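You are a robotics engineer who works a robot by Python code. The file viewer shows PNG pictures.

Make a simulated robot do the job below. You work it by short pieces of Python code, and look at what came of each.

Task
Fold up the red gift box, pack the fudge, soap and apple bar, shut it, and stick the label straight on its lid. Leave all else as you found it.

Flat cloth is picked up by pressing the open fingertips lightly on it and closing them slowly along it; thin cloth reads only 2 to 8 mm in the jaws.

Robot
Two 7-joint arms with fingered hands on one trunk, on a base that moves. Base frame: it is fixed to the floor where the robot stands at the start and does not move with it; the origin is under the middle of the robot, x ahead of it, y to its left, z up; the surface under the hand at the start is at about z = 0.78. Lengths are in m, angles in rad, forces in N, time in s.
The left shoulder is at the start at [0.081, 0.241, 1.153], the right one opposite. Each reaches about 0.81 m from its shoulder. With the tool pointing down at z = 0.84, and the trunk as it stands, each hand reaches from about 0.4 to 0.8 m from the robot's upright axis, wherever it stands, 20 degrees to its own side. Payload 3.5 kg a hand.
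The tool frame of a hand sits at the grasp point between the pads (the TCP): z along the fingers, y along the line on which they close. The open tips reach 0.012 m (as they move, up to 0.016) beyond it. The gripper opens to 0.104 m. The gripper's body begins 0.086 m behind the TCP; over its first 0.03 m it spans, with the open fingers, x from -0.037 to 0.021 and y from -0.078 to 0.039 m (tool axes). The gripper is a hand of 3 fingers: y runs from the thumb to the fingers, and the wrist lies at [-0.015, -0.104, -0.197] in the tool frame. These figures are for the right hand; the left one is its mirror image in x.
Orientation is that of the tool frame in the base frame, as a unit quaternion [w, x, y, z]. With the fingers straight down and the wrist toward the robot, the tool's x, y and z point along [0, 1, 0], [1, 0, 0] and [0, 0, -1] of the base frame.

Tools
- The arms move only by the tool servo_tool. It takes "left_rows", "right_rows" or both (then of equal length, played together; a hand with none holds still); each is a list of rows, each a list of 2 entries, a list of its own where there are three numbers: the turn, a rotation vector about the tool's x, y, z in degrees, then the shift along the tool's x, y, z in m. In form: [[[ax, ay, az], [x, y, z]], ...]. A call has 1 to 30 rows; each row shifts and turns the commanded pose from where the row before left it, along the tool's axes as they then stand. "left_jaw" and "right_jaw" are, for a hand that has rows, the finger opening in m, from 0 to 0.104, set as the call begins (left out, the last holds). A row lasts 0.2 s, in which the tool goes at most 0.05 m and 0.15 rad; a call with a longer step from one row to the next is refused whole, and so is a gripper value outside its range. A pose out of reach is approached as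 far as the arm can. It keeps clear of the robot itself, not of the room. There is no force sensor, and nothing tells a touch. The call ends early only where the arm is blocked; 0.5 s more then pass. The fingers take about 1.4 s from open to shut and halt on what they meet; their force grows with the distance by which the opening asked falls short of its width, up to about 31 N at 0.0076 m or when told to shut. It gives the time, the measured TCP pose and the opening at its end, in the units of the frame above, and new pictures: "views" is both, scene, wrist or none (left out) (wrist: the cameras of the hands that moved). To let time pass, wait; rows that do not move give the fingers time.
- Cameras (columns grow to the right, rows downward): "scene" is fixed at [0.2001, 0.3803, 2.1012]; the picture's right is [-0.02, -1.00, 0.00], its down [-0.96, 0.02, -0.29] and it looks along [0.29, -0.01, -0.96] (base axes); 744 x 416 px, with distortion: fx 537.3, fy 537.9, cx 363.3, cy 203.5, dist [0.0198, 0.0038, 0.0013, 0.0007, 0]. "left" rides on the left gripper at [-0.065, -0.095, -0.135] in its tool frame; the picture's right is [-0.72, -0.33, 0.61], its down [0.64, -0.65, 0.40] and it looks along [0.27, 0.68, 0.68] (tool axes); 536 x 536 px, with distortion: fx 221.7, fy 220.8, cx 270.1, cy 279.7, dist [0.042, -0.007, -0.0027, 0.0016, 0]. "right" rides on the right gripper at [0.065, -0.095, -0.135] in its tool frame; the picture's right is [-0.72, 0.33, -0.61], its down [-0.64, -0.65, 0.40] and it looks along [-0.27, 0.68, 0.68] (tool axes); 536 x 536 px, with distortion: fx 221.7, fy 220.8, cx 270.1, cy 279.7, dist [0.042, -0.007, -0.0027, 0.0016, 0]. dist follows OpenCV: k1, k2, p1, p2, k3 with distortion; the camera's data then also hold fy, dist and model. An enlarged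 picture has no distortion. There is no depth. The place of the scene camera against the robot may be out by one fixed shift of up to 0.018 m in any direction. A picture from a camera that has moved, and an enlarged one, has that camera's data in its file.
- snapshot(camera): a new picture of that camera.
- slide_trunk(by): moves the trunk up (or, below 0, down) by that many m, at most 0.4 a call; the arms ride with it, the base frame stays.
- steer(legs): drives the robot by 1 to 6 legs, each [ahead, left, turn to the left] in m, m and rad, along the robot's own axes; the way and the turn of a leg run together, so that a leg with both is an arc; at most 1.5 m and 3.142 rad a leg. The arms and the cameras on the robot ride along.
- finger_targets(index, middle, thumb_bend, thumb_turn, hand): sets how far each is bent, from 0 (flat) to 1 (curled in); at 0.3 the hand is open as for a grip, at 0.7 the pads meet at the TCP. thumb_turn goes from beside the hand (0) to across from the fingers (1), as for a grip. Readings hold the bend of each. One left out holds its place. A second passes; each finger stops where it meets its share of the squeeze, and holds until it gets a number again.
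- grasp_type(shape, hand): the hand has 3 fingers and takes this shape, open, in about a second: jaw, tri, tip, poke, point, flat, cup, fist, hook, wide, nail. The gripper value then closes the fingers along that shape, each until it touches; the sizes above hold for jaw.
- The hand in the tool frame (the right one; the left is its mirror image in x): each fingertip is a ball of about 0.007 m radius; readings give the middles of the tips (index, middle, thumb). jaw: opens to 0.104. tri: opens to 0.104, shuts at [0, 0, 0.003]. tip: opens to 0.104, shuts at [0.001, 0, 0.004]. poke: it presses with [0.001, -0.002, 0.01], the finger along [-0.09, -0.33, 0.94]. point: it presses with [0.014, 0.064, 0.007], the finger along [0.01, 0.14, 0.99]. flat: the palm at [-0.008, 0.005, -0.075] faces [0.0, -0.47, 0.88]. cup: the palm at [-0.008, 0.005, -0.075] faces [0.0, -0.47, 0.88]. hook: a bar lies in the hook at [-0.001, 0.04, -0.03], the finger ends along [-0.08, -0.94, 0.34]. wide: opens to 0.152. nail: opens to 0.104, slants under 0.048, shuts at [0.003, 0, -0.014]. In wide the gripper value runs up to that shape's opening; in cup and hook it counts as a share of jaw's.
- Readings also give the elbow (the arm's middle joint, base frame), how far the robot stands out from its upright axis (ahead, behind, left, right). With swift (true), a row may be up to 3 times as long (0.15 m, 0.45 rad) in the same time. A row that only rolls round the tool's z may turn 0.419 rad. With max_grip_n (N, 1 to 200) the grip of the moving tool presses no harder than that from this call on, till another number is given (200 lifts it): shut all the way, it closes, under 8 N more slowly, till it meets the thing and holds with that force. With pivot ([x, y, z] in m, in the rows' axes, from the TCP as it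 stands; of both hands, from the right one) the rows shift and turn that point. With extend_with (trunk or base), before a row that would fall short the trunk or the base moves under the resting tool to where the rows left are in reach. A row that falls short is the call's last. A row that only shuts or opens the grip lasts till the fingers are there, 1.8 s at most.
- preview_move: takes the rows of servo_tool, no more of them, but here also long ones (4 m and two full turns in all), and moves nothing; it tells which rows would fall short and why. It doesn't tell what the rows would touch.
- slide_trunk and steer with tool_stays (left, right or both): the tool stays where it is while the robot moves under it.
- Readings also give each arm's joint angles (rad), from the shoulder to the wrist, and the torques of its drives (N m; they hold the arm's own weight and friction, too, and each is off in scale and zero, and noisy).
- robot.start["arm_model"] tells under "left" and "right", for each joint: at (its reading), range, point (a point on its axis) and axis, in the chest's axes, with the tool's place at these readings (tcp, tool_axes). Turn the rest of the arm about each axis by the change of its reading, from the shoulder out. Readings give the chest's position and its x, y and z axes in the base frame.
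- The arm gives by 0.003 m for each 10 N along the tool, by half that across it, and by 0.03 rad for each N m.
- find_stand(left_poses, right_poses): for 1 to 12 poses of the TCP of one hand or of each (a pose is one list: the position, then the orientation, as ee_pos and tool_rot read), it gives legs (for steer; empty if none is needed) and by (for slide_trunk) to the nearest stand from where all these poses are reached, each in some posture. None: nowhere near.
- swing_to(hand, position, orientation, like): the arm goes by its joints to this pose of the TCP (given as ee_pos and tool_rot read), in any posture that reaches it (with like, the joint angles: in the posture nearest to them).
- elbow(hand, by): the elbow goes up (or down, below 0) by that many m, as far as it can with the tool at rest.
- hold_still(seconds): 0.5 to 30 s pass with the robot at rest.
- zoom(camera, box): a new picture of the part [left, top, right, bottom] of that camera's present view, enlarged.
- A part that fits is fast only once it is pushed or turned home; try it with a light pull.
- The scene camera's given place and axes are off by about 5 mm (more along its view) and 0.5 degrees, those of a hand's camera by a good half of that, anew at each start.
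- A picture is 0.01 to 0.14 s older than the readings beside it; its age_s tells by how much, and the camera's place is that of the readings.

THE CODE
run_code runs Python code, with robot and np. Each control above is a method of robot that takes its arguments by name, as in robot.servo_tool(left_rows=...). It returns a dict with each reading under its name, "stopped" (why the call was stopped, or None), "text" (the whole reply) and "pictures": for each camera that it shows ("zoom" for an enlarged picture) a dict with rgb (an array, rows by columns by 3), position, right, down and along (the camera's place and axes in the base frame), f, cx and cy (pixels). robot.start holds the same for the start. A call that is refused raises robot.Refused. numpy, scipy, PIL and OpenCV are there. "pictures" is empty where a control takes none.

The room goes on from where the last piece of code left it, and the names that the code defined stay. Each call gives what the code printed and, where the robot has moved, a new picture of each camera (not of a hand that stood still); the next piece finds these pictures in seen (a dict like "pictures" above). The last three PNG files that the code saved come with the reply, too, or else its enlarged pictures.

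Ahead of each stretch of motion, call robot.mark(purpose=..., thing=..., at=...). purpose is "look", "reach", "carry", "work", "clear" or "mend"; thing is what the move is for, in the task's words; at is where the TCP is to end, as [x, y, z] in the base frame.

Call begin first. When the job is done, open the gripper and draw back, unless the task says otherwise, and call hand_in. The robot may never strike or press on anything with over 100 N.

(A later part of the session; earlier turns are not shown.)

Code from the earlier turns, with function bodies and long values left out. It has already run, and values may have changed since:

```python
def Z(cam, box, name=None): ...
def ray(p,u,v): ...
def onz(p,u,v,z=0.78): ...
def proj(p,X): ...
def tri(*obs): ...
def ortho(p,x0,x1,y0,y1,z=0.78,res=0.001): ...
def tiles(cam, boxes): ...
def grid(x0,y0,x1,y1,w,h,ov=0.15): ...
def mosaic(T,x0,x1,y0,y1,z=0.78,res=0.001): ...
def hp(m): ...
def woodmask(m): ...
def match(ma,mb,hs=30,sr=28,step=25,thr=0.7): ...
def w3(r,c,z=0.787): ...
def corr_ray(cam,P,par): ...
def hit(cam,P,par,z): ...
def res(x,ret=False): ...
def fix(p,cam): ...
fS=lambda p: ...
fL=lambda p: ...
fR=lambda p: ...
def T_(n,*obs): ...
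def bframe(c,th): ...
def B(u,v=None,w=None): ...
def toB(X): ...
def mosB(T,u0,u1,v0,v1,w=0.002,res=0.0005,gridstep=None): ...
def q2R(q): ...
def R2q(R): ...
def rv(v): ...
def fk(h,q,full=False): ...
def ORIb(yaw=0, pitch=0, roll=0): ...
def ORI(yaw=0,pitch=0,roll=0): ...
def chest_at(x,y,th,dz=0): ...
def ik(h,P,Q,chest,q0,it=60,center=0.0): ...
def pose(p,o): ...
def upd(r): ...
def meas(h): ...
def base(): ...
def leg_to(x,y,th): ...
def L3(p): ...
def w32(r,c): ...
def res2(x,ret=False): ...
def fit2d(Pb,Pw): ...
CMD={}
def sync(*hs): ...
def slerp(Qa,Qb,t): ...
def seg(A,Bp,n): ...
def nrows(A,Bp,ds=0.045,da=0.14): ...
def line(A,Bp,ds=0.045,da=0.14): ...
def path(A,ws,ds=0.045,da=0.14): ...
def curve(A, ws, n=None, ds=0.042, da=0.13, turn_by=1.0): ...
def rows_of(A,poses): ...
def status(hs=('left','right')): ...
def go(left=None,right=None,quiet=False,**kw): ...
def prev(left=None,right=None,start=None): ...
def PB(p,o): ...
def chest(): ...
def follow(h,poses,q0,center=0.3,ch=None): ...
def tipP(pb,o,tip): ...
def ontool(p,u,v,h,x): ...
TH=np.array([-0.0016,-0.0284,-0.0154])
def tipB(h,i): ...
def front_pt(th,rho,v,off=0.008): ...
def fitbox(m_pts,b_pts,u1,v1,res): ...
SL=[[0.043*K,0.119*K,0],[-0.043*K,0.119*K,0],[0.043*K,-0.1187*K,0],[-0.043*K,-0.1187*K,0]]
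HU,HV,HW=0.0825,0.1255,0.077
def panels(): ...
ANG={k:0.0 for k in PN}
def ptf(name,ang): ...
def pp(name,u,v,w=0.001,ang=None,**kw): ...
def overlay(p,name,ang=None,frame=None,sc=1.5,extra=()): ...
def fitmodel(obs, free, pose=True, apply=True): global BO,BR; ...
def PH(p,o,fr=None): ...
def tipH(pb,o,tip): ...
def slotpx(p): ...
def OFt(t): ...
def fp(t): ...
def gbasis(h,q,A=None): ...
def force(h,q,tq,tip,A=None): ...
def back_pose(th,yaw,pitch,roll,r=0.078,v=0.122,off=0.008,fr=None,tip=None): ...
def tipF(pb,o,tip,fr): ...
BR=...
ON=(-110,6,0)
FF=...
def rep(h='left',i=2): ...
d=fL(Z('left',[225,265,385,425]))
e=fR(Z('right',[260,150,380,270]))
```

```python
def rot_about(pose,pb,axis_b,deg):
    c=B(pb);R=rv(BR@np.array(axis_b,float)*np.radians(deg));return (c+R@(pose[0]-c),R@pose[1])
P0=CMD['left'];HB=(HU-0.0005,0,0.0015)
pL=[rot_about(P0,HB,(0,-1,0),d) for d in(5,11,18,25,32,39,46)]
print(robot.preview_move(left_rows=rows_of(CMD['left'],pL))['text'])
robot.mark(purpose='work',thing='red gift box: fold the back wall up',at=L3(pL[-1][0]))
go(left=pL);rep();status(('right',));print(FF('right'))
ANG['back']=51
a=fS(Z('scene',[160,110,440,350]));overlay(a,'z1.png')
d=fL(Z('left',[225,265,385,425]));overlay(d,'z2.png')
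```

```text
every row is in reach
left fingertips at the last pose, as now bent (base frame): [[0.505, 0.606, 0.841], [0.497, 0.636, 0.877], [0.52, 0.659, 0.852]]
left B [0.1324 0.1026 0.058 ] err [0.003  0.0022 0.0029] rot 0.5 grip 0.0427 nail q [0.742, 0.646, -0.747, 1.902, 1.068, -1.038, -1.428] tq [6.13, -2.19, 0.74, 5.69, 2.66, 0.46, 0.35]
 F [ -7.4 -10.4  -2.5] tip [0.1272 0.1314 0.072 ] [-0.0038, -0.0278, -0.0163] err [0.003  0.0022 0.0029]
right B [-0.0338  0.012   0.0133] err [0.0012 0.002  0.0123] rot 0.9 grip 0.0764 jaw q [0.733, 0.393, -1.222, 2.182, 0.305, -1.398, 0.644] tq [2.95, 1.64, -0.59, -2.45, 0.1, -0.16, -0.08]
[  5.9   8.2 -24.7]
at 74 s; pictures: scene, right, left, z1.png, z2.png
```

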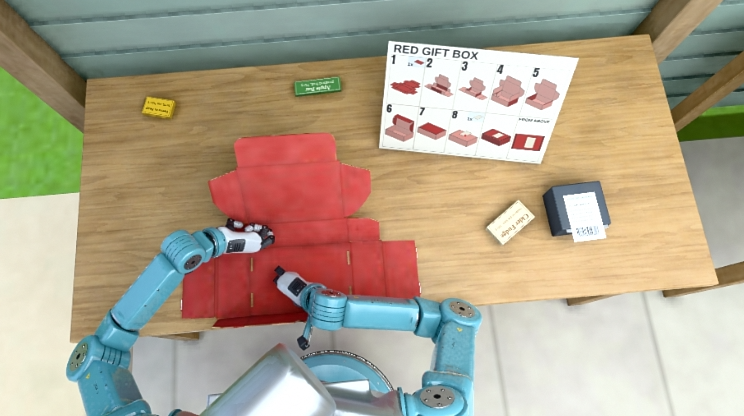

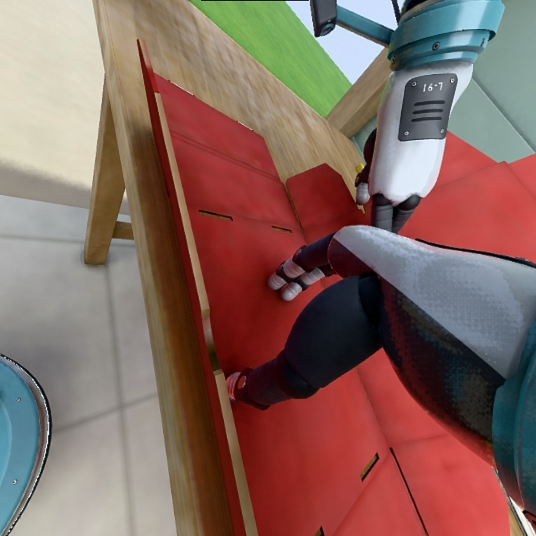

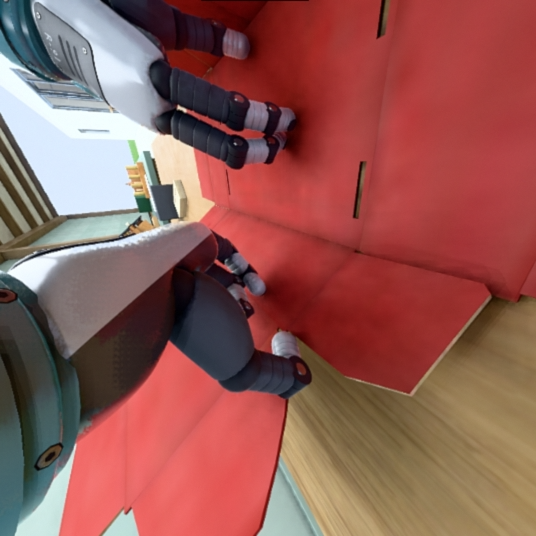

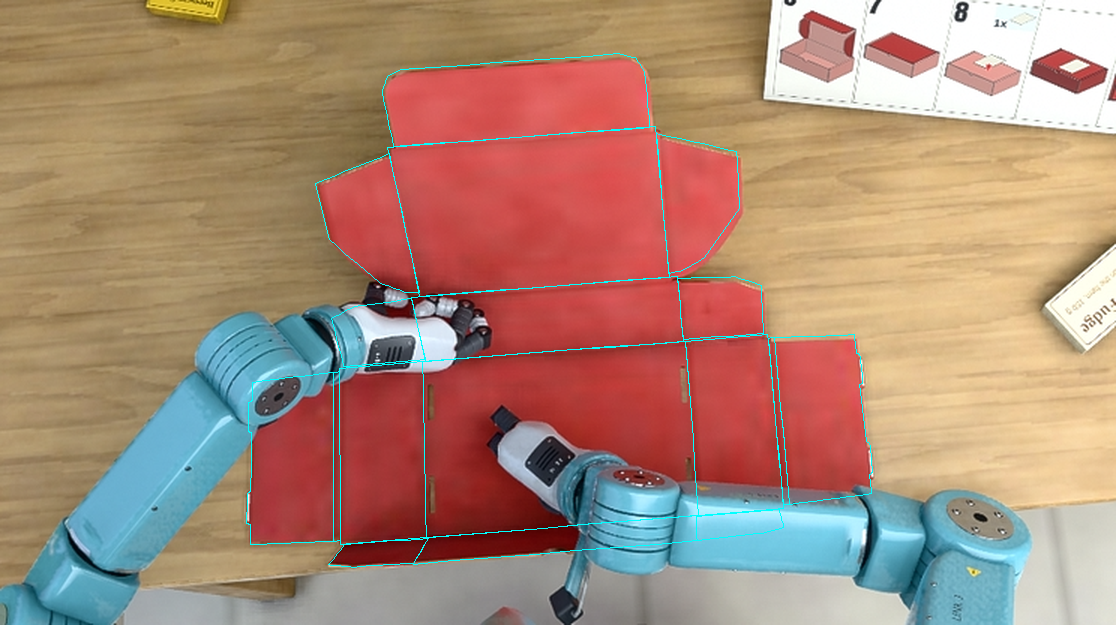

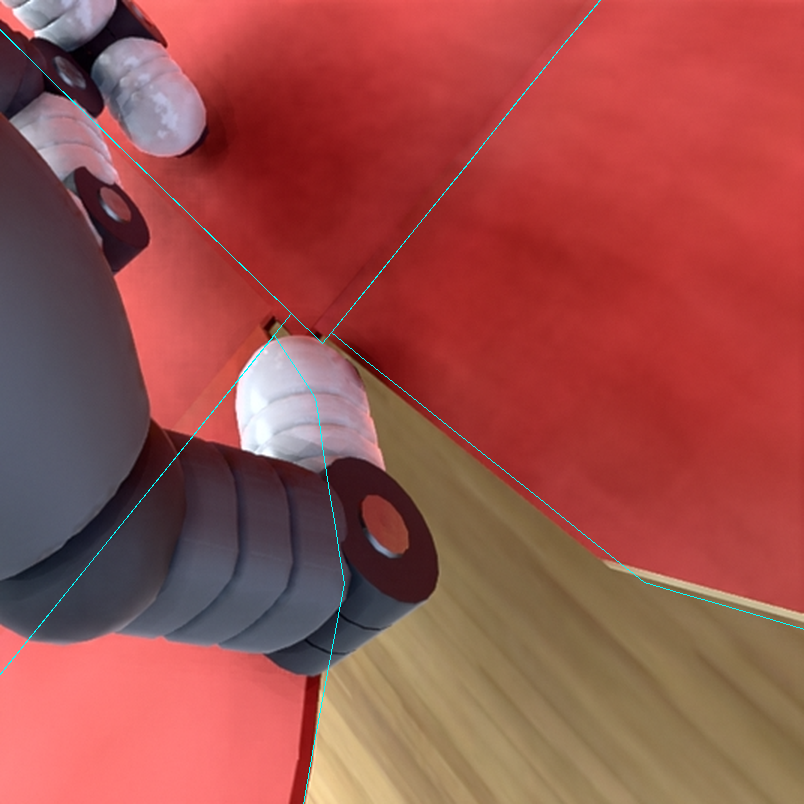

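```python
pL=[rot_about(P0,HB,(0,-1,0),d) for d in(39,32,25,18)]
pL+=[back_pose(a_,-111,p_,r_,r=rr,v=vv,off=oo) for a_,p_,r_,rr,vv,oo in[(21,8,15,0.083,0.139,-0.006),(19,14,14,0.086,0.150,-0.003)]]
robot.mark(purpose='reach',thing='red gift box: thumb behind the back wall',at=L3(pL[-1][0]))
go(left=pL);rep()
ANG['back']=19
a=fS(Z('scene',[160,110,440,350]));overlay(a,'z1.png')
d=fL(Z('left',[225,225,485,485]));overlay(d,'z2.png')
```

```text
left B [0.1553 0.1188 0.0226] err [-0.0001 -0.0014  0.0009] rot 0.2 grip 0.0425 nail q [1.037, 0.394, -0.731, 1.073, 1.578, -1.477, -1.703] tq [13.33, 0.81, 3.69, 2.78, 0.77, -0.06, 0.05]
 F [-0.5 -0.7 -0.6] tip [0.1639 0.1488 0.0331] [-0.0007, -0.029, -0.0155] err [-0.0001 -0.0014  0.0009]
at 76 s; pictures: scene, right, left, z1.png, z2.png
```

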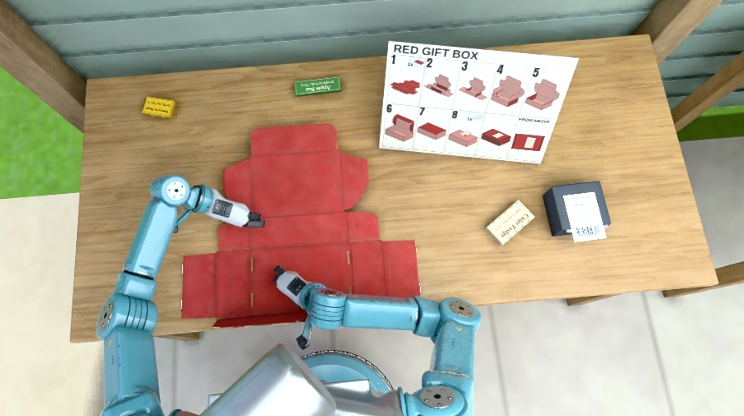

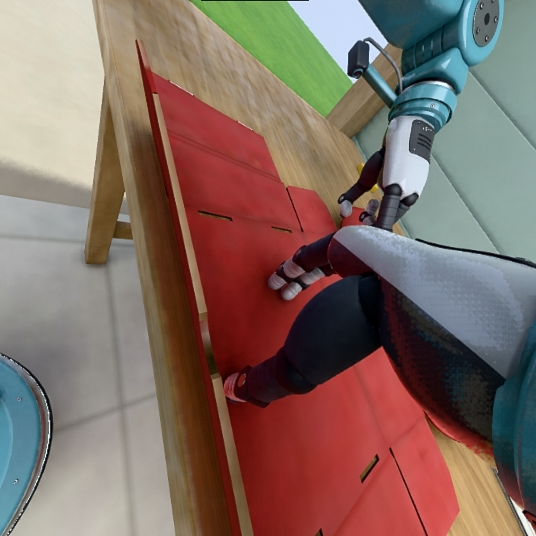

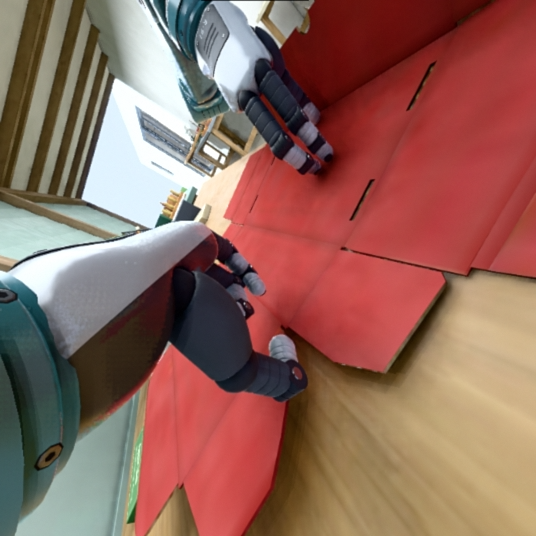

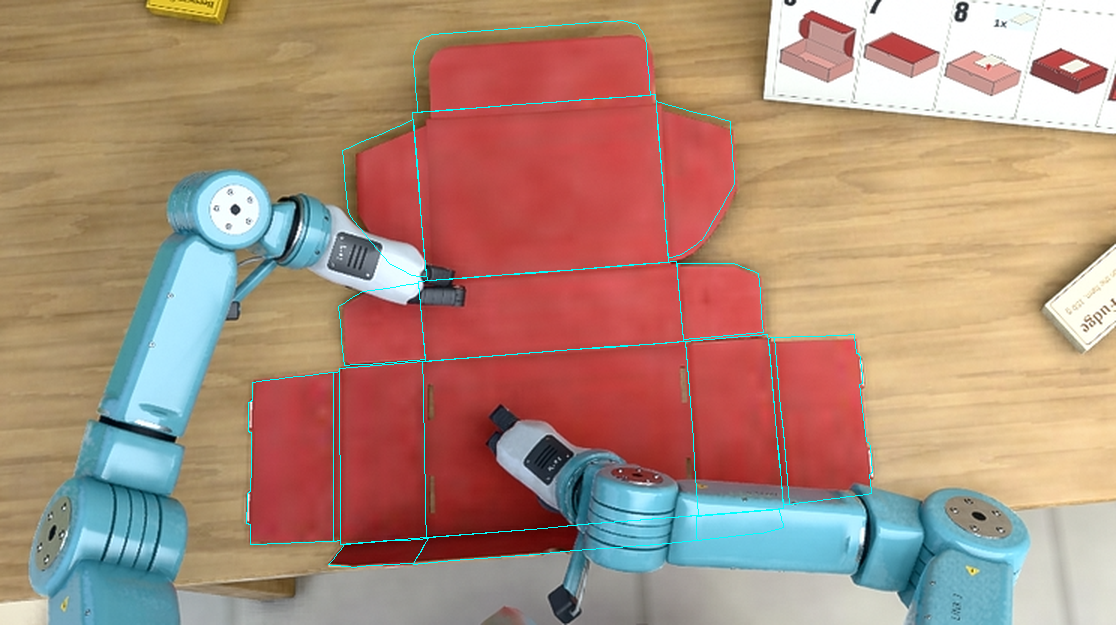

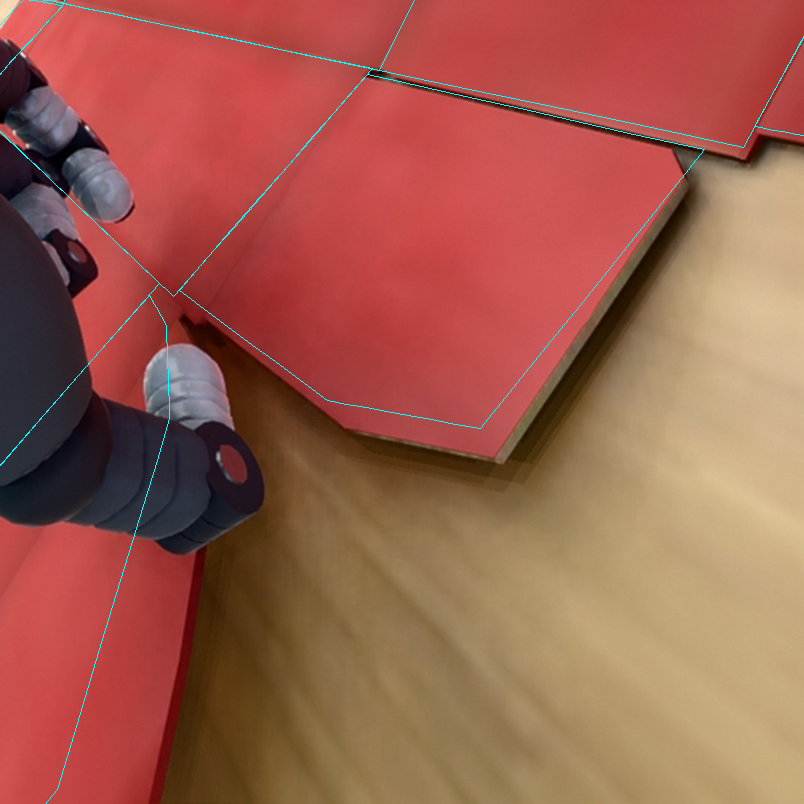

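```python
ANG['back']=10
fitmodel([(a,287,268,'base',*SL[0][:2]),(a,288,329,'base',*SL[1][:2]),(a,455,256,'base',*SL[2][:2]),(d,498,104,'sideL',HU,0.2043,0.002),(d,333,306,'beL',0.1415,0.2,0.002),(d,230,286,'beL',0.1535,0.176,0.002),(d,129,218,'back',0.1602,0.124,0.002),
 (a,238,102,'dustL',0.288,0.1837),(a,486,84,'dustR',0.288,-0.1837),(a,285,80,'lid',0.3187,0.115)],['back','beL','lid'])
overlay(d,'z2.png')
```

```text
shift [ 0.0004 -0.0002] turn -0.40 {'back': 10.3, 'beL': -1.4, 'lid': -5.1} res mm [1.7 1.2 1.9 2.1 0.7 1.1 0.8 1.9 3.4 2.3]
BO [0.3996 0.5248 0.781 ] heading 2.62
at 76 s; pictures: z2.png
```

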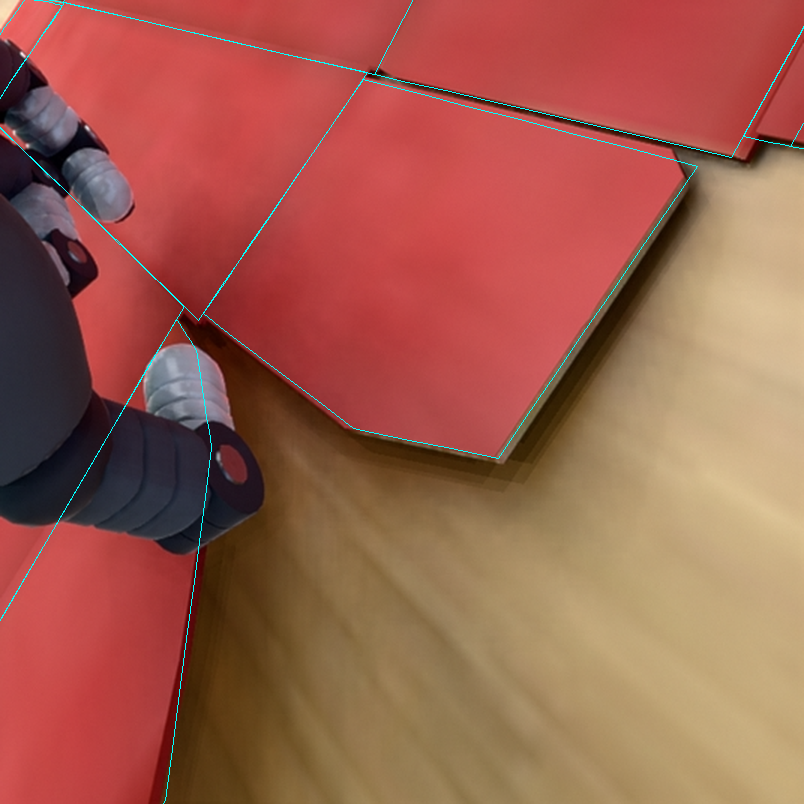

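```python
pR=[PB((-0.034,0.011,0.011),(45,0,0)),PB((-0.035,-0.005,0.0115),(45,0,0)),PB((-0.035,-0.022,0.0115),(45,0,0)),PB((-0.035,-0.036,0.011),(45,0,0)),PB((-0.035,-0.036,0.005),(45,0,0)),PB((-0.035,-0.036,0.001),(45,0,0))]
def tipR(pb,yaw,pitch,roll):
    Q=BR@rv([0,-np.radians(roll),0])@ORIb(yaw,pitch,0);return (B(pb)-Q@TH,Q)
pL=[CMD['left']]*2+[tipR((0.168,0.154,h),-110,17,rl) for h,rl in[(0.028,12),(0.02,10),(0.013,8),(0.009,8)]]
robot.mark(purpose='reach',thing='red gift box: thumb behind the back wall',at=L3(tipR((0.1575,0.121,0.009),-110,17,8)[0]))
go(left=pL,right=pR);rep();print(FF('right'))
print(slotpx(fS(Z('scene',[215,230,315,320]))))
d=fL(Z('left',[225,225,485,485]));overlay(d,'z2.png')
```

```text
left B [0.1596 0.1239 0.0015] err [-0.0001  0.0002  0.0002] rot 0.3 grip 0.0425 nail q [1.117, 0.284, -0.724, 0.716, 1.627, -1.555, -1.857] tq [13.53, 1.11, 2.6, 3.13, 0.66, -0.17, 0.11]
right B [-0.0329 -0.0333  0.0132] err [0.0021 0.0027 0.0122] rot 0.2 grip 0.0805 jaw q [0.728, 0.546, -1.185, 2.258, 0.377, -1.344, 0.627] tq [1.19, 5.31, -2.38, -2.37, 0.73, -2.1, -0.43]
 F [-0.4 -0.3 -1.1] tip [0.169  0.1545 0.0092] [-0.0007, -0.029, -0.0155] err [-0.0001  0.0002  0.0002]
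[  0.   -1.8 -23.3]
[(np.float64(0.0413), np.float64(0.1189), 485), (np.float64(-0.0454), np.float64(0.1192), 519)]
at 78 s; pictures: scene, right, left, z2.png
```

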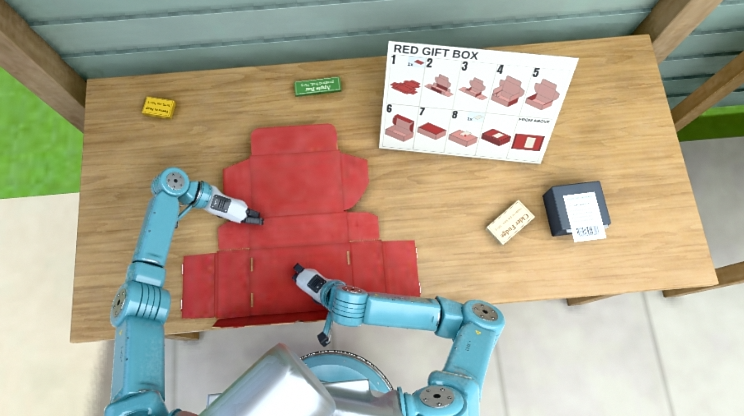

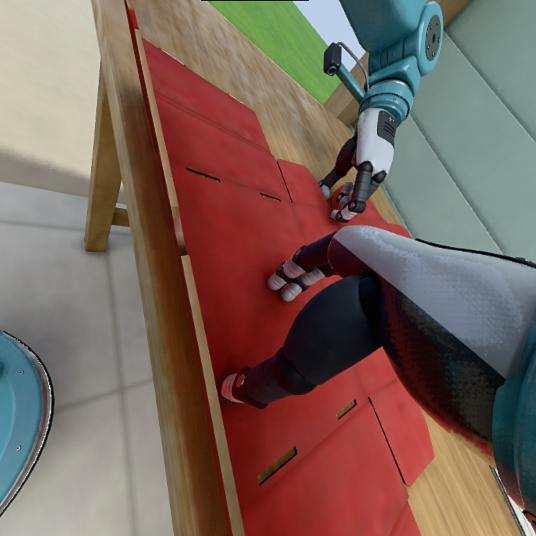

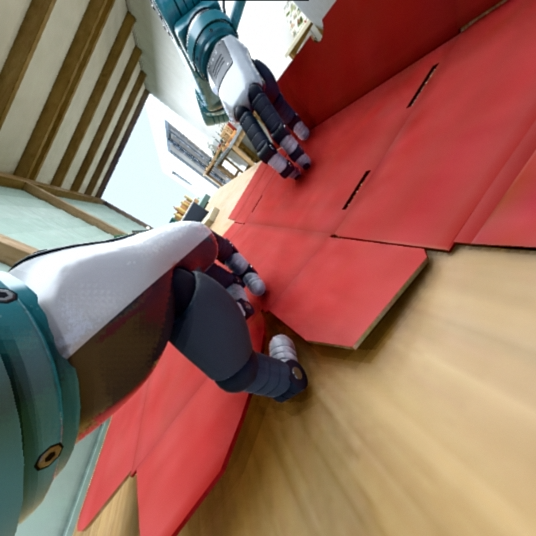

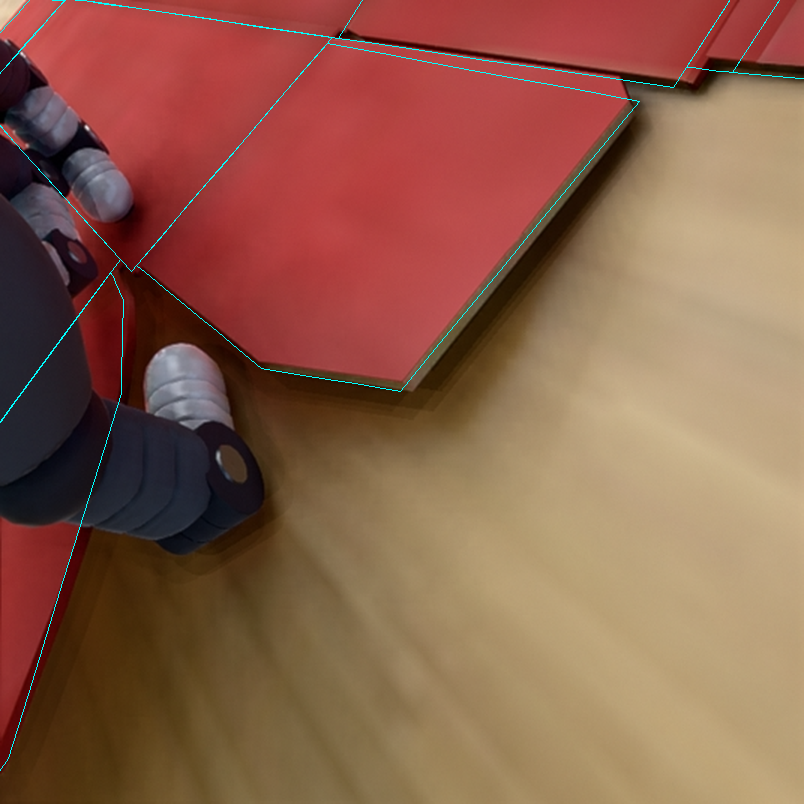

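```python
BO=B(-0.001,0,0)
ins=[tipR((0.1645,0.141,0.009),-110,17,8),tipR((0.160,0.129,0.009),-110,17,8),tipR((0.1565,0.120,0.009),-110,17,8)]
arcB=[back_pose(*a_,r=0.0735,v=0.119) for a_ in[(16,-110,19,11),(26,-111,22,18),(38,-112,26,27),(49,-112,28,35),(59,-112,30,43),(69,-112,30,51),(79,-111,30,59),(89,-110,30,67),(99,-110,30,75),(108,-109,30,82),(116,-108,30,87),(123,-107,30,90)]]
print(robot.preview_move(left_rows=rows_of(CMD['left'],ins+arcB))['text'])
robot.mark(purpose='work',thing='red gift box: fold the back wall up',at=L3(arcB[-1][0]))
go(left=ins,quiet=True);rep()
if np.linalg.norm(FF('left',TH))<7:
    go(left=arcB[:6],quiet=True);rep();ANG['back']=69;ANG['lid']=-2;ANG['beL']=0
a=fS(Z('scene',[160,110,440,350]));overlay(a,'z1.png')
d=fL(Z('left',[205,225,465,485]));overlay(d,'z2.png')
```

```text
every row is in reach
left fingertips at the last pose, as now bent (base frame): [[0.417, 0.597, 0.835], [0.403, 0.636, 0.857], [0.443, 0.646, 0.849]]
 F [ 0.3 -5.1 -0.5] tip [0.1578 0.1242 0.0092] [-0.0012, -0.0298, -0.0151] err [0.0005 0.0031 0.0009]
 F [-4.1 -3.7  5.5] tip [0.1177 0.1215 0.0631] [-0.0022, -0.0299, -0.0135] err [-0.      0.0019 -0.0015]
at 81 s; pictures: scene, left, z1.png, z2.png
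```

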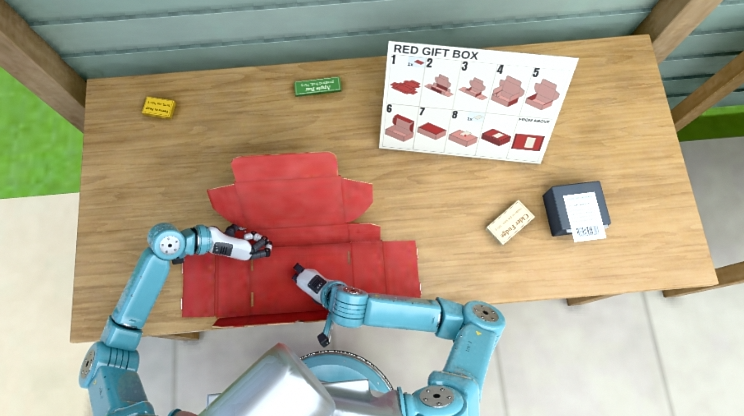

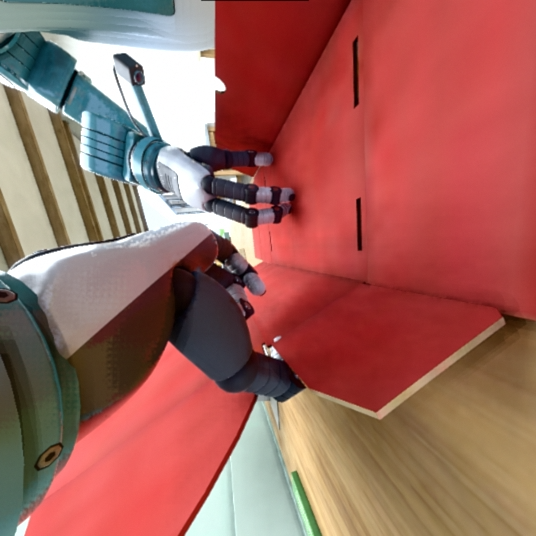

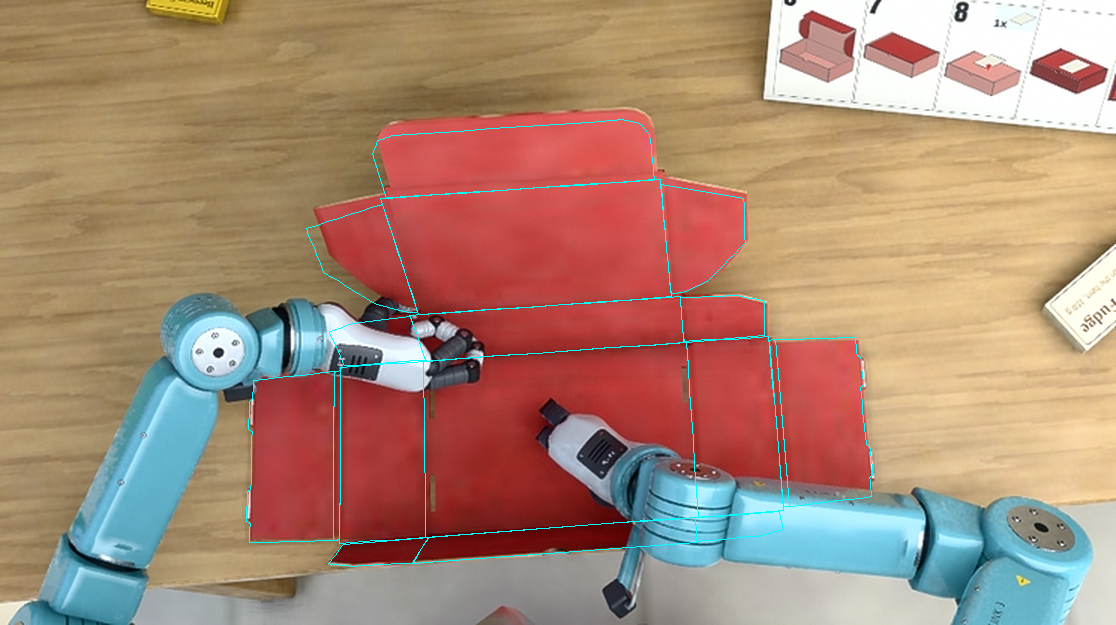

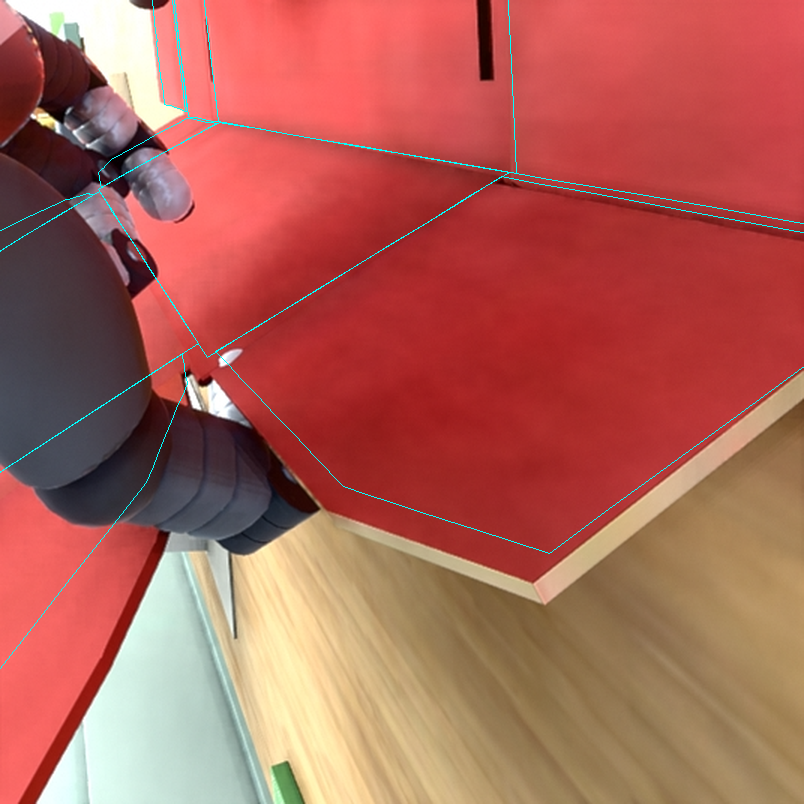

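```python
arc2=[back_pose(*a_,r=0.073,v=0.118) for a_ in[(79,-111,29,60),(89,-110,28,68.5),(99,-110,27,77),(108,-109,26,84),(116,-108,25,89),(123,-107,25,92)]]
for P,Q in arc2[-2:]: print(toB(P+Q@np.array([-0.065,-0.095,-0.135])))
go(left=arc2[:3],quiet=True);rep()
if np.linalg.norm(FF('left',TH))<12:
    go(left=arc2[3:],quiet=True);rep();ANG['back']=120
print(FF('right'))
a=fS(Z('scene',[160,160,440,380]));overlay(a,'z1.png')
d=fL(Z('left',[205,225,465,485]));overlay(d,'z2.png')
```

```text
[-0.023   0.2431  0.0455]
[-0.0298  0.2426  0.0356]
Traceback (most recent call last):
  File "code54", line 4, in <module>
    go(left=arc2[:3],quiet=True);rep()
    ~~^^^^^^^^^^^^^^^^^^^^^^^^^^
  File "code17", line 56, in go
    r=upd(robot.servo_tool(**a,**kw))
          ~~~~~~~~~~~~~~~~^^^^^^^^^^
Refused: row 1 steps farther than a row can; nothing moved
at 81 s; pictures: scene
```

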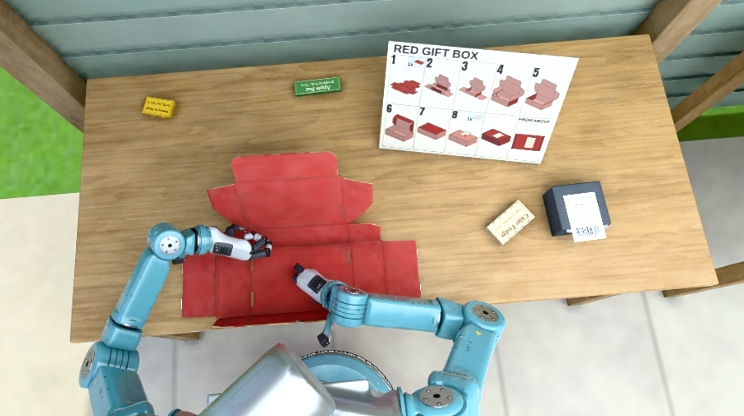

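```python
def interp_rows(keys,n):
    keys=np.array(keys,float);s=np.linspace(0,len(keys)-1,n+1)[1:]
    return [tuple(np.interp(t,np.arange(len(keys)),keys[:,j]) for j in range(keys.shape[1])) for t in s]
kB=[(69,-112,30,51),(79,-111,29,60),(89,-110,28,68.5),(99,-110,27,77),(108,-109,26,84),(116,-108,26,88),(123,-107,26,90)]
arc2=[back_pose(*a_,r=0.073,v=0.118) for a_ in interp_rows(kB,7)]
go(left=arc2[:4],quiet=True);rep()
if np.linalg.norm(FF('left',TH))<12:
    go(left=arc2[4:],quiet=True);rep();ANG['back']=120
print(FF('right'))
a=fS(Z('scene',[160,160,440,380]));overlay(a,'z1.png')
d=fL(Z('left',[205,225,465,485]));overlay(d,'z2.png')
```

```text
F [-5.6 -5.8  5.9] tip [0.0753 0.1209 0.0719] [-0.0028, -0.0286, -0.0152] err [ 0.0012  0.0023 -0.0004]
 F [-8.5 -5.5  4.6] tip [0.0524 0.1209 0.0673] [-0.0015, -0.03, -0.0143] err [0.0012 0.002  0.0007]
[  6.    2.3 -24.9]
at 83 s; pictures: scene, left, z1.png, z2.png
```

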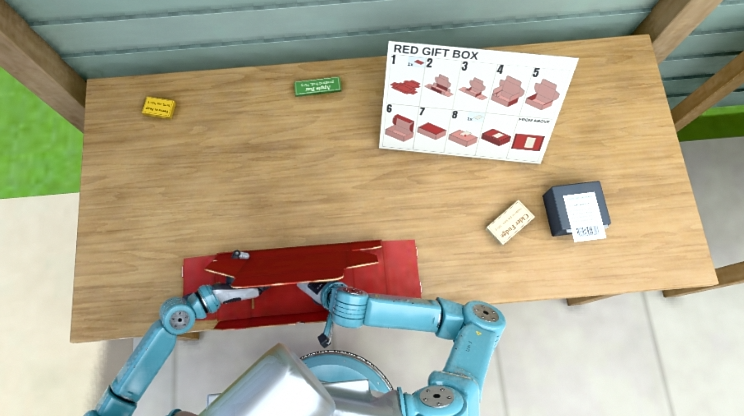

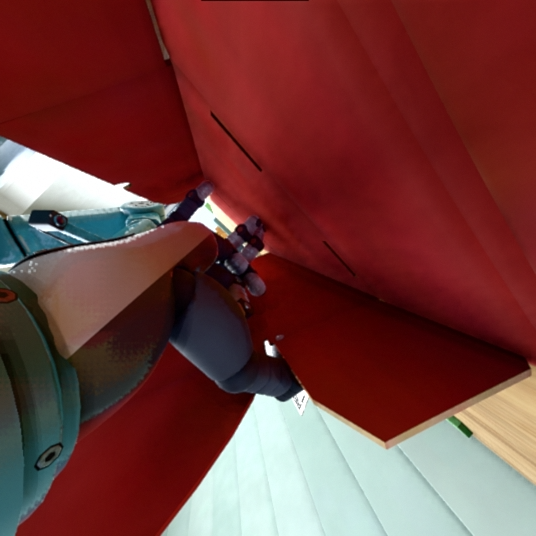

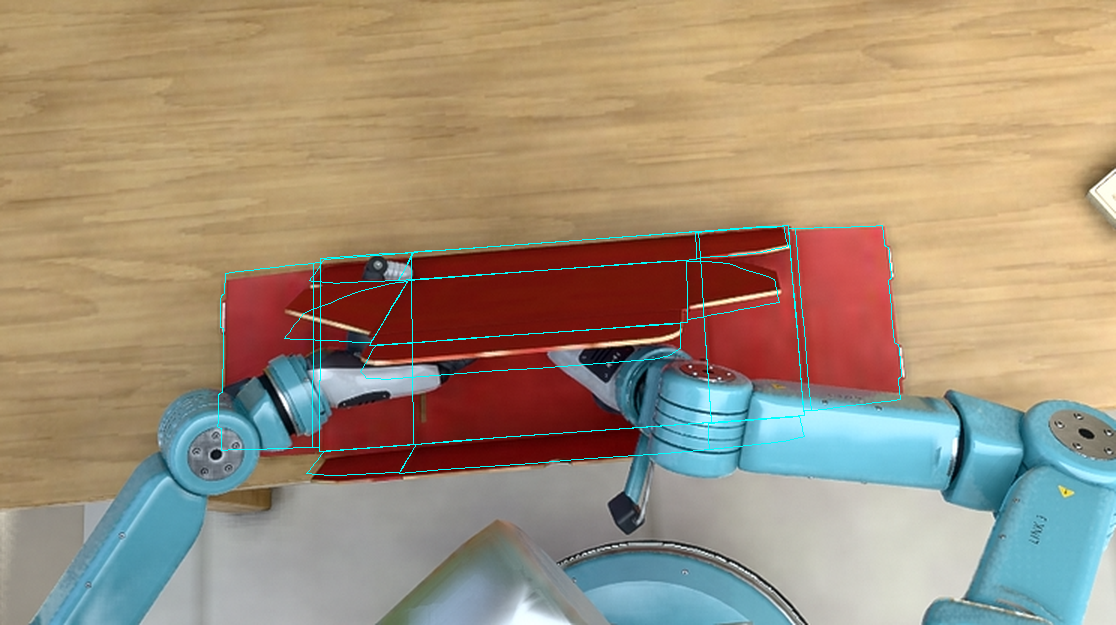

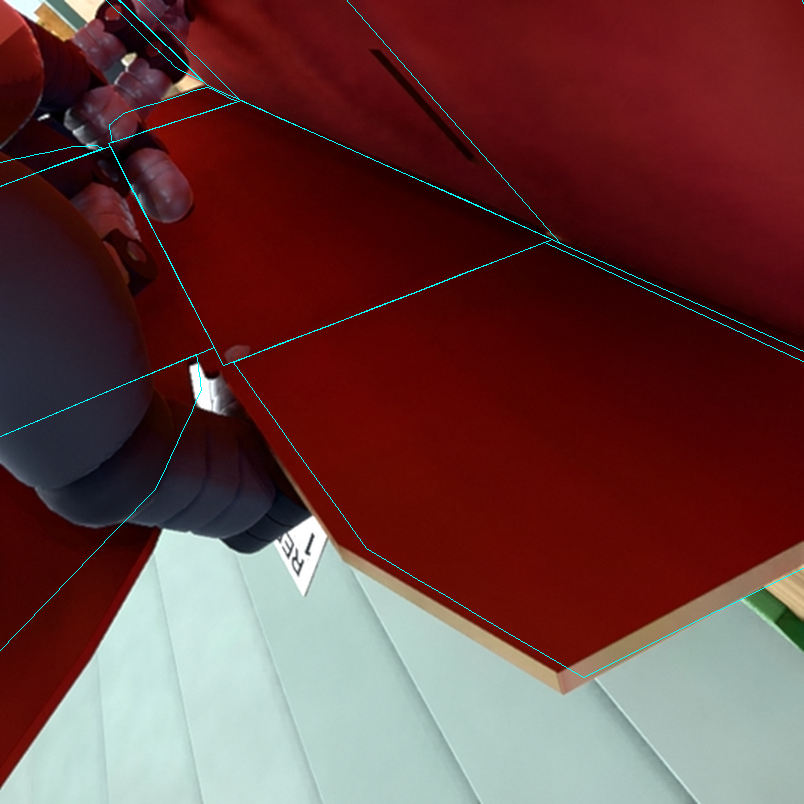

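```python
kB=[(123,-107,26,90,0.073,0.118),(108,-109,26,82,0.073,0.1195),(93,-110,27,72,0.073,0.121),(78,-111,29,59,0.073,0.121),(63,-112,30,47,0.073,0.122),(50,-111,29,37,0.074,0.123),(42,-108,28,31,0.077,0.133),(41,-102,28,28,0.081,0.158)]
pL=[back_pose(*a_[:4],r=a_[4],v=a_[5]) for a_ in interp_rows(kB,11)]
robot.mark(purpose='clear',thing='red gift box: let the back wall go',at=L3(pL[-1][0]))
go(left=pL);rep();ANG['back']=48;ANG['lid']=-4
a=fS(Z('scene',[160,110,440,350]));overlay(a,'z1.png')
d=fL(Z('left',[205,205,505,505]));overlay(d,'z2.png')
```

```text
left B [0.1427 0.1262 0.046 ] err [-0.0018  0.0002  0.0005] rot 0.3 grip 0.0432 nail q [0.813, 0.517, -0.548, 1.309, 1.756, -1.332, -1.857] tq [10.96, 2.95, 3.7, 3.37, 0.79, 0.09, 0.13]
 F [-0.4 -0.4 -0.4] tip [0.1487 0.1583 0.0475] [-0.0008, -0.0295, -0.0141] err [-0.0018  0.0002  0.0005]
at 86 s; pictures: scene, left, z1.png, z2.png
```

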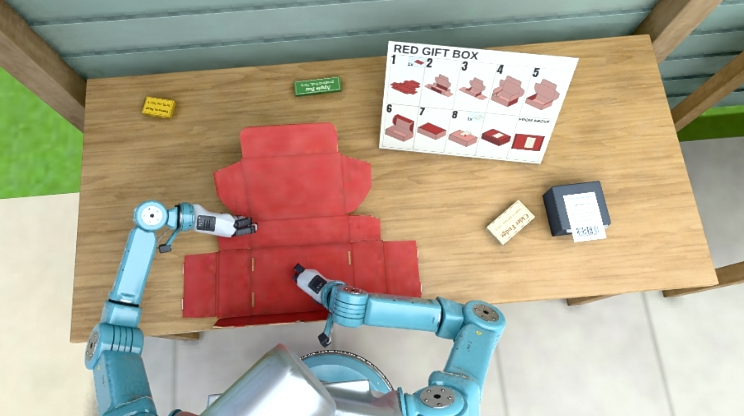

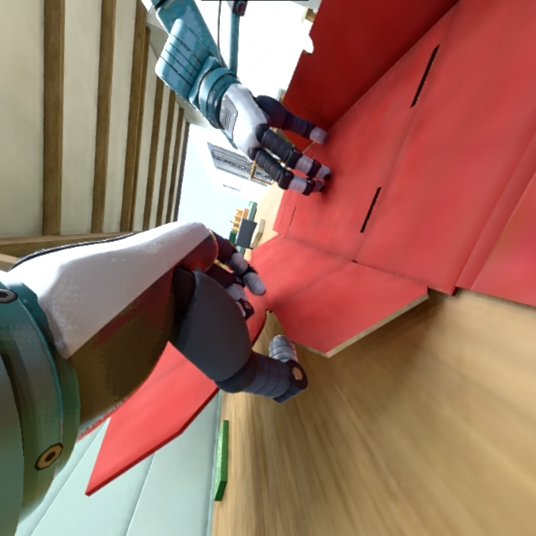

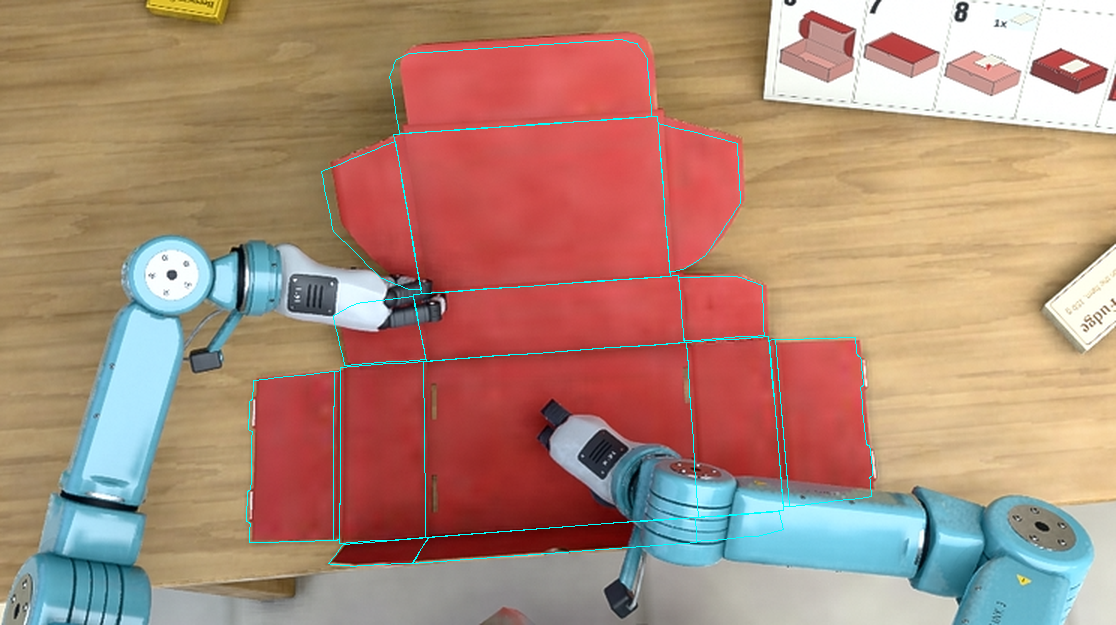

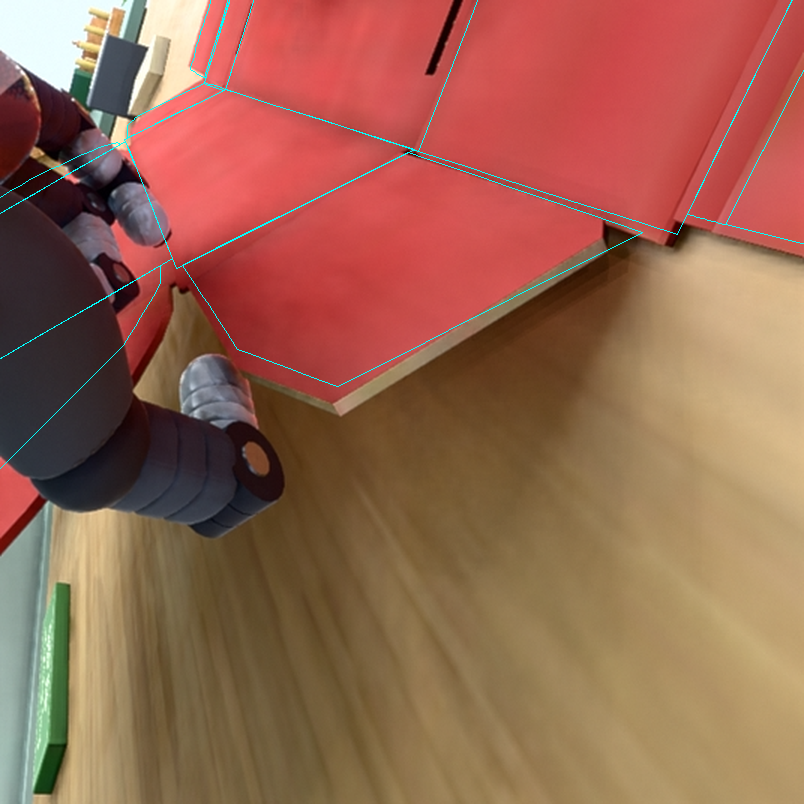

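```python
ANG['back']=44
fitmodel([(a,289,268,'base',*SL[0][:2]),(a,290,329,'base',*SL[1][:2]),(a,457,256,'base',*SL[2][:2]),(a,574,227,'inR',0.0757,-0.2868),(a,170,253,'inL',0.0757,0.2868),(d,226,268,'beL',0.1415,0.2,0.002),(d,121,192,'back',0.1602,0.124,0.002),(d,447,158,'sideL',HU,0.2043,0.002),
 (a,495,92,'dustR',0.288,-0.1837),(a,442,73,'lid',0.3187,-0.115),(a,221,108,'dustL',0.288,0.1837)],['back','lid','dustL'])
from scipy.optimize import brentq
def wall_eq(kind,extra):
    if kind=='back':
        thp=BACK_REST+np.degrees(0.075*np.cos(np.radians(BACK_REST))/0.24)
        return brentq(lambda t:0.24*np.radians(t-thp)+0.075*np.cos(np.radians(t))-extra,-20,140)
    return 68+np.degrees(extra/0.24)
BACK_REST=ANG['back']
def ear_pt(kind,s,psi,rho=0.062,r=0.036,off=0.008,load=True):
    M=0.08*min(1,max(psi,0)/55) if load is True else load
    th=np.radians(wall_eq(kind,M/rho*np.cos(np.radians(psi))*r));p=np.radians(psi);e=1 if kind=='back' else -1
    rh=np.array([e*np.cos(th),0,np.sin(th)]);nh=np.array([-e*np.sin(th),0,np.cos(th)]);vh=np.array([0,s,0.])
    return np.array([e*HU,s*0.123,0.001])+r*rh+rho*(np.cos(p)*vh+np.sin(p)*nh)+off*(np.sin(p)*vh-np.cos(p)*nh)
for psi in(-8,0,20,45,70,90,115,140): print(psi,ear_pt('back',1,psi),ear_pt('front',1,psi))
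def tipRS(pb,yaw,pitch,roll,tip=None):
    Q=BR@rv([0,-np.radians(roll),0])@ORIb(yaw,pitch,0);return (B(pb)-Q@(TH if tip is None else tip),Q)
p0=ear_pt('back',1,-4)
app=curve(CMD['left'],[tipRS((0.142,0.190,0.040),-96,28,26),tipRS(p0+[0.002,0.004,0],-90,28,24)],ds=0.025)
arcE=[tipRS(ear_pt('back',1,p),-90,28,24) for p in(12,28,45,62,80,98,114,128,140)]
print(robot.preview_move(left_rows=rows_of(CMD['left'],app+arcE))['text'])
```

```text
shift [-0.0011 -0.0028] turn -0.45 {'back': 41.6, 'lid': -1.4, 'dustL': -2.7} res mm [0.7 1.  1.2 1.9 1.6 0.3 0.5 2.7 0.9 0.4 0.3]
BO [0.3977 0.5219 0.781 ] heading 2.17
-8 [0.1204 0.1833 0.0125] [-0.1113  0.1833  0.0282]
0 [0.1147 0.185  0.0189] [-0.1034  0.185   0.0314]
20 [0.0974 0.184  0.0365] [-0.0807  0.184   0.0395]
45 [0.0765 0.1725 0.0531] [-0.0554  0.1725  0.0459]
70 [0.067  0.1517 0.0653] [-0.041   0.1517  0.0525]
90 [0.0682 0.131  0.0713] [-0.0385  0.131   0.0576]
115 [0.0768 0.104  0.0704] [-0.0454  0.104   0.0599]
140 [0.0895 0.0806 0.059 ] [-0.0611  0.0806  0.0554]
every row is in reach
left fingertips at the last pose, as now bent (base frame): [[0.476, 0.555, 0.864], [0.478, 0.599, 0.881], [0.484, 0.606, 0.84]]
at 86 s; pictures: scene
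```

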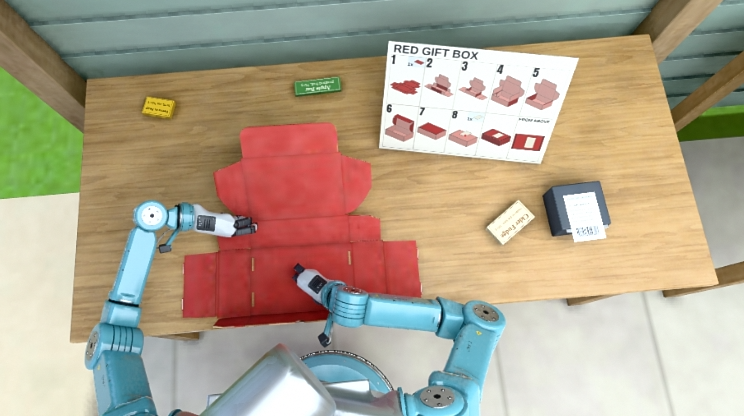

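```python
RE=0.042
p0=ear_pt('back',1,-3,r=RE)
app=curve(CMD['left'],[tipRS((0.146,0.190,0.040),-96,27,26),tipRS(p0+[0.002,0.003,0],-90,26,24)],ds=0.022)
arcE=[tipRS(ear_pt('back',1,p,r=RE),-90,27,24) for p in(12,28,45,62,80,98,114,127,138)]
robot.mark(purpose='work',thing='red gift box: fold the back left ear in',at=L3(arcE[-1][0]))
go(left=app+arcE);rep();ANG['back']=31;ANG['beL']=138
a=fS(Z('scene',[170,170,400,340]));overlay(a,'z1.png')
d=fL(Z('left',[185,205,485,505]));overlay(d,'z2.png')
```

```text
left B [0.0946 0.0481 0.0634] err [-0.0025 -0.0019  0.0005] rot 0.2 grip 0.0426 nail q [0.62, 0.511, -0.572, 1.733, 1.557, -1.028, -1.414] tq [8.79, 2.37, 3.52, 3.66, 0.52, 0.46, 0.12]
 F [ 0.3 -0.5 -0.9] tip [0.0937 0.0801 0.0639] [-0.0006, -0.0282, -0.0153] err [-0.0025 -0.0019  0.0005]
at 89 s; pictures: scene, left, z1.png, z2.png
```

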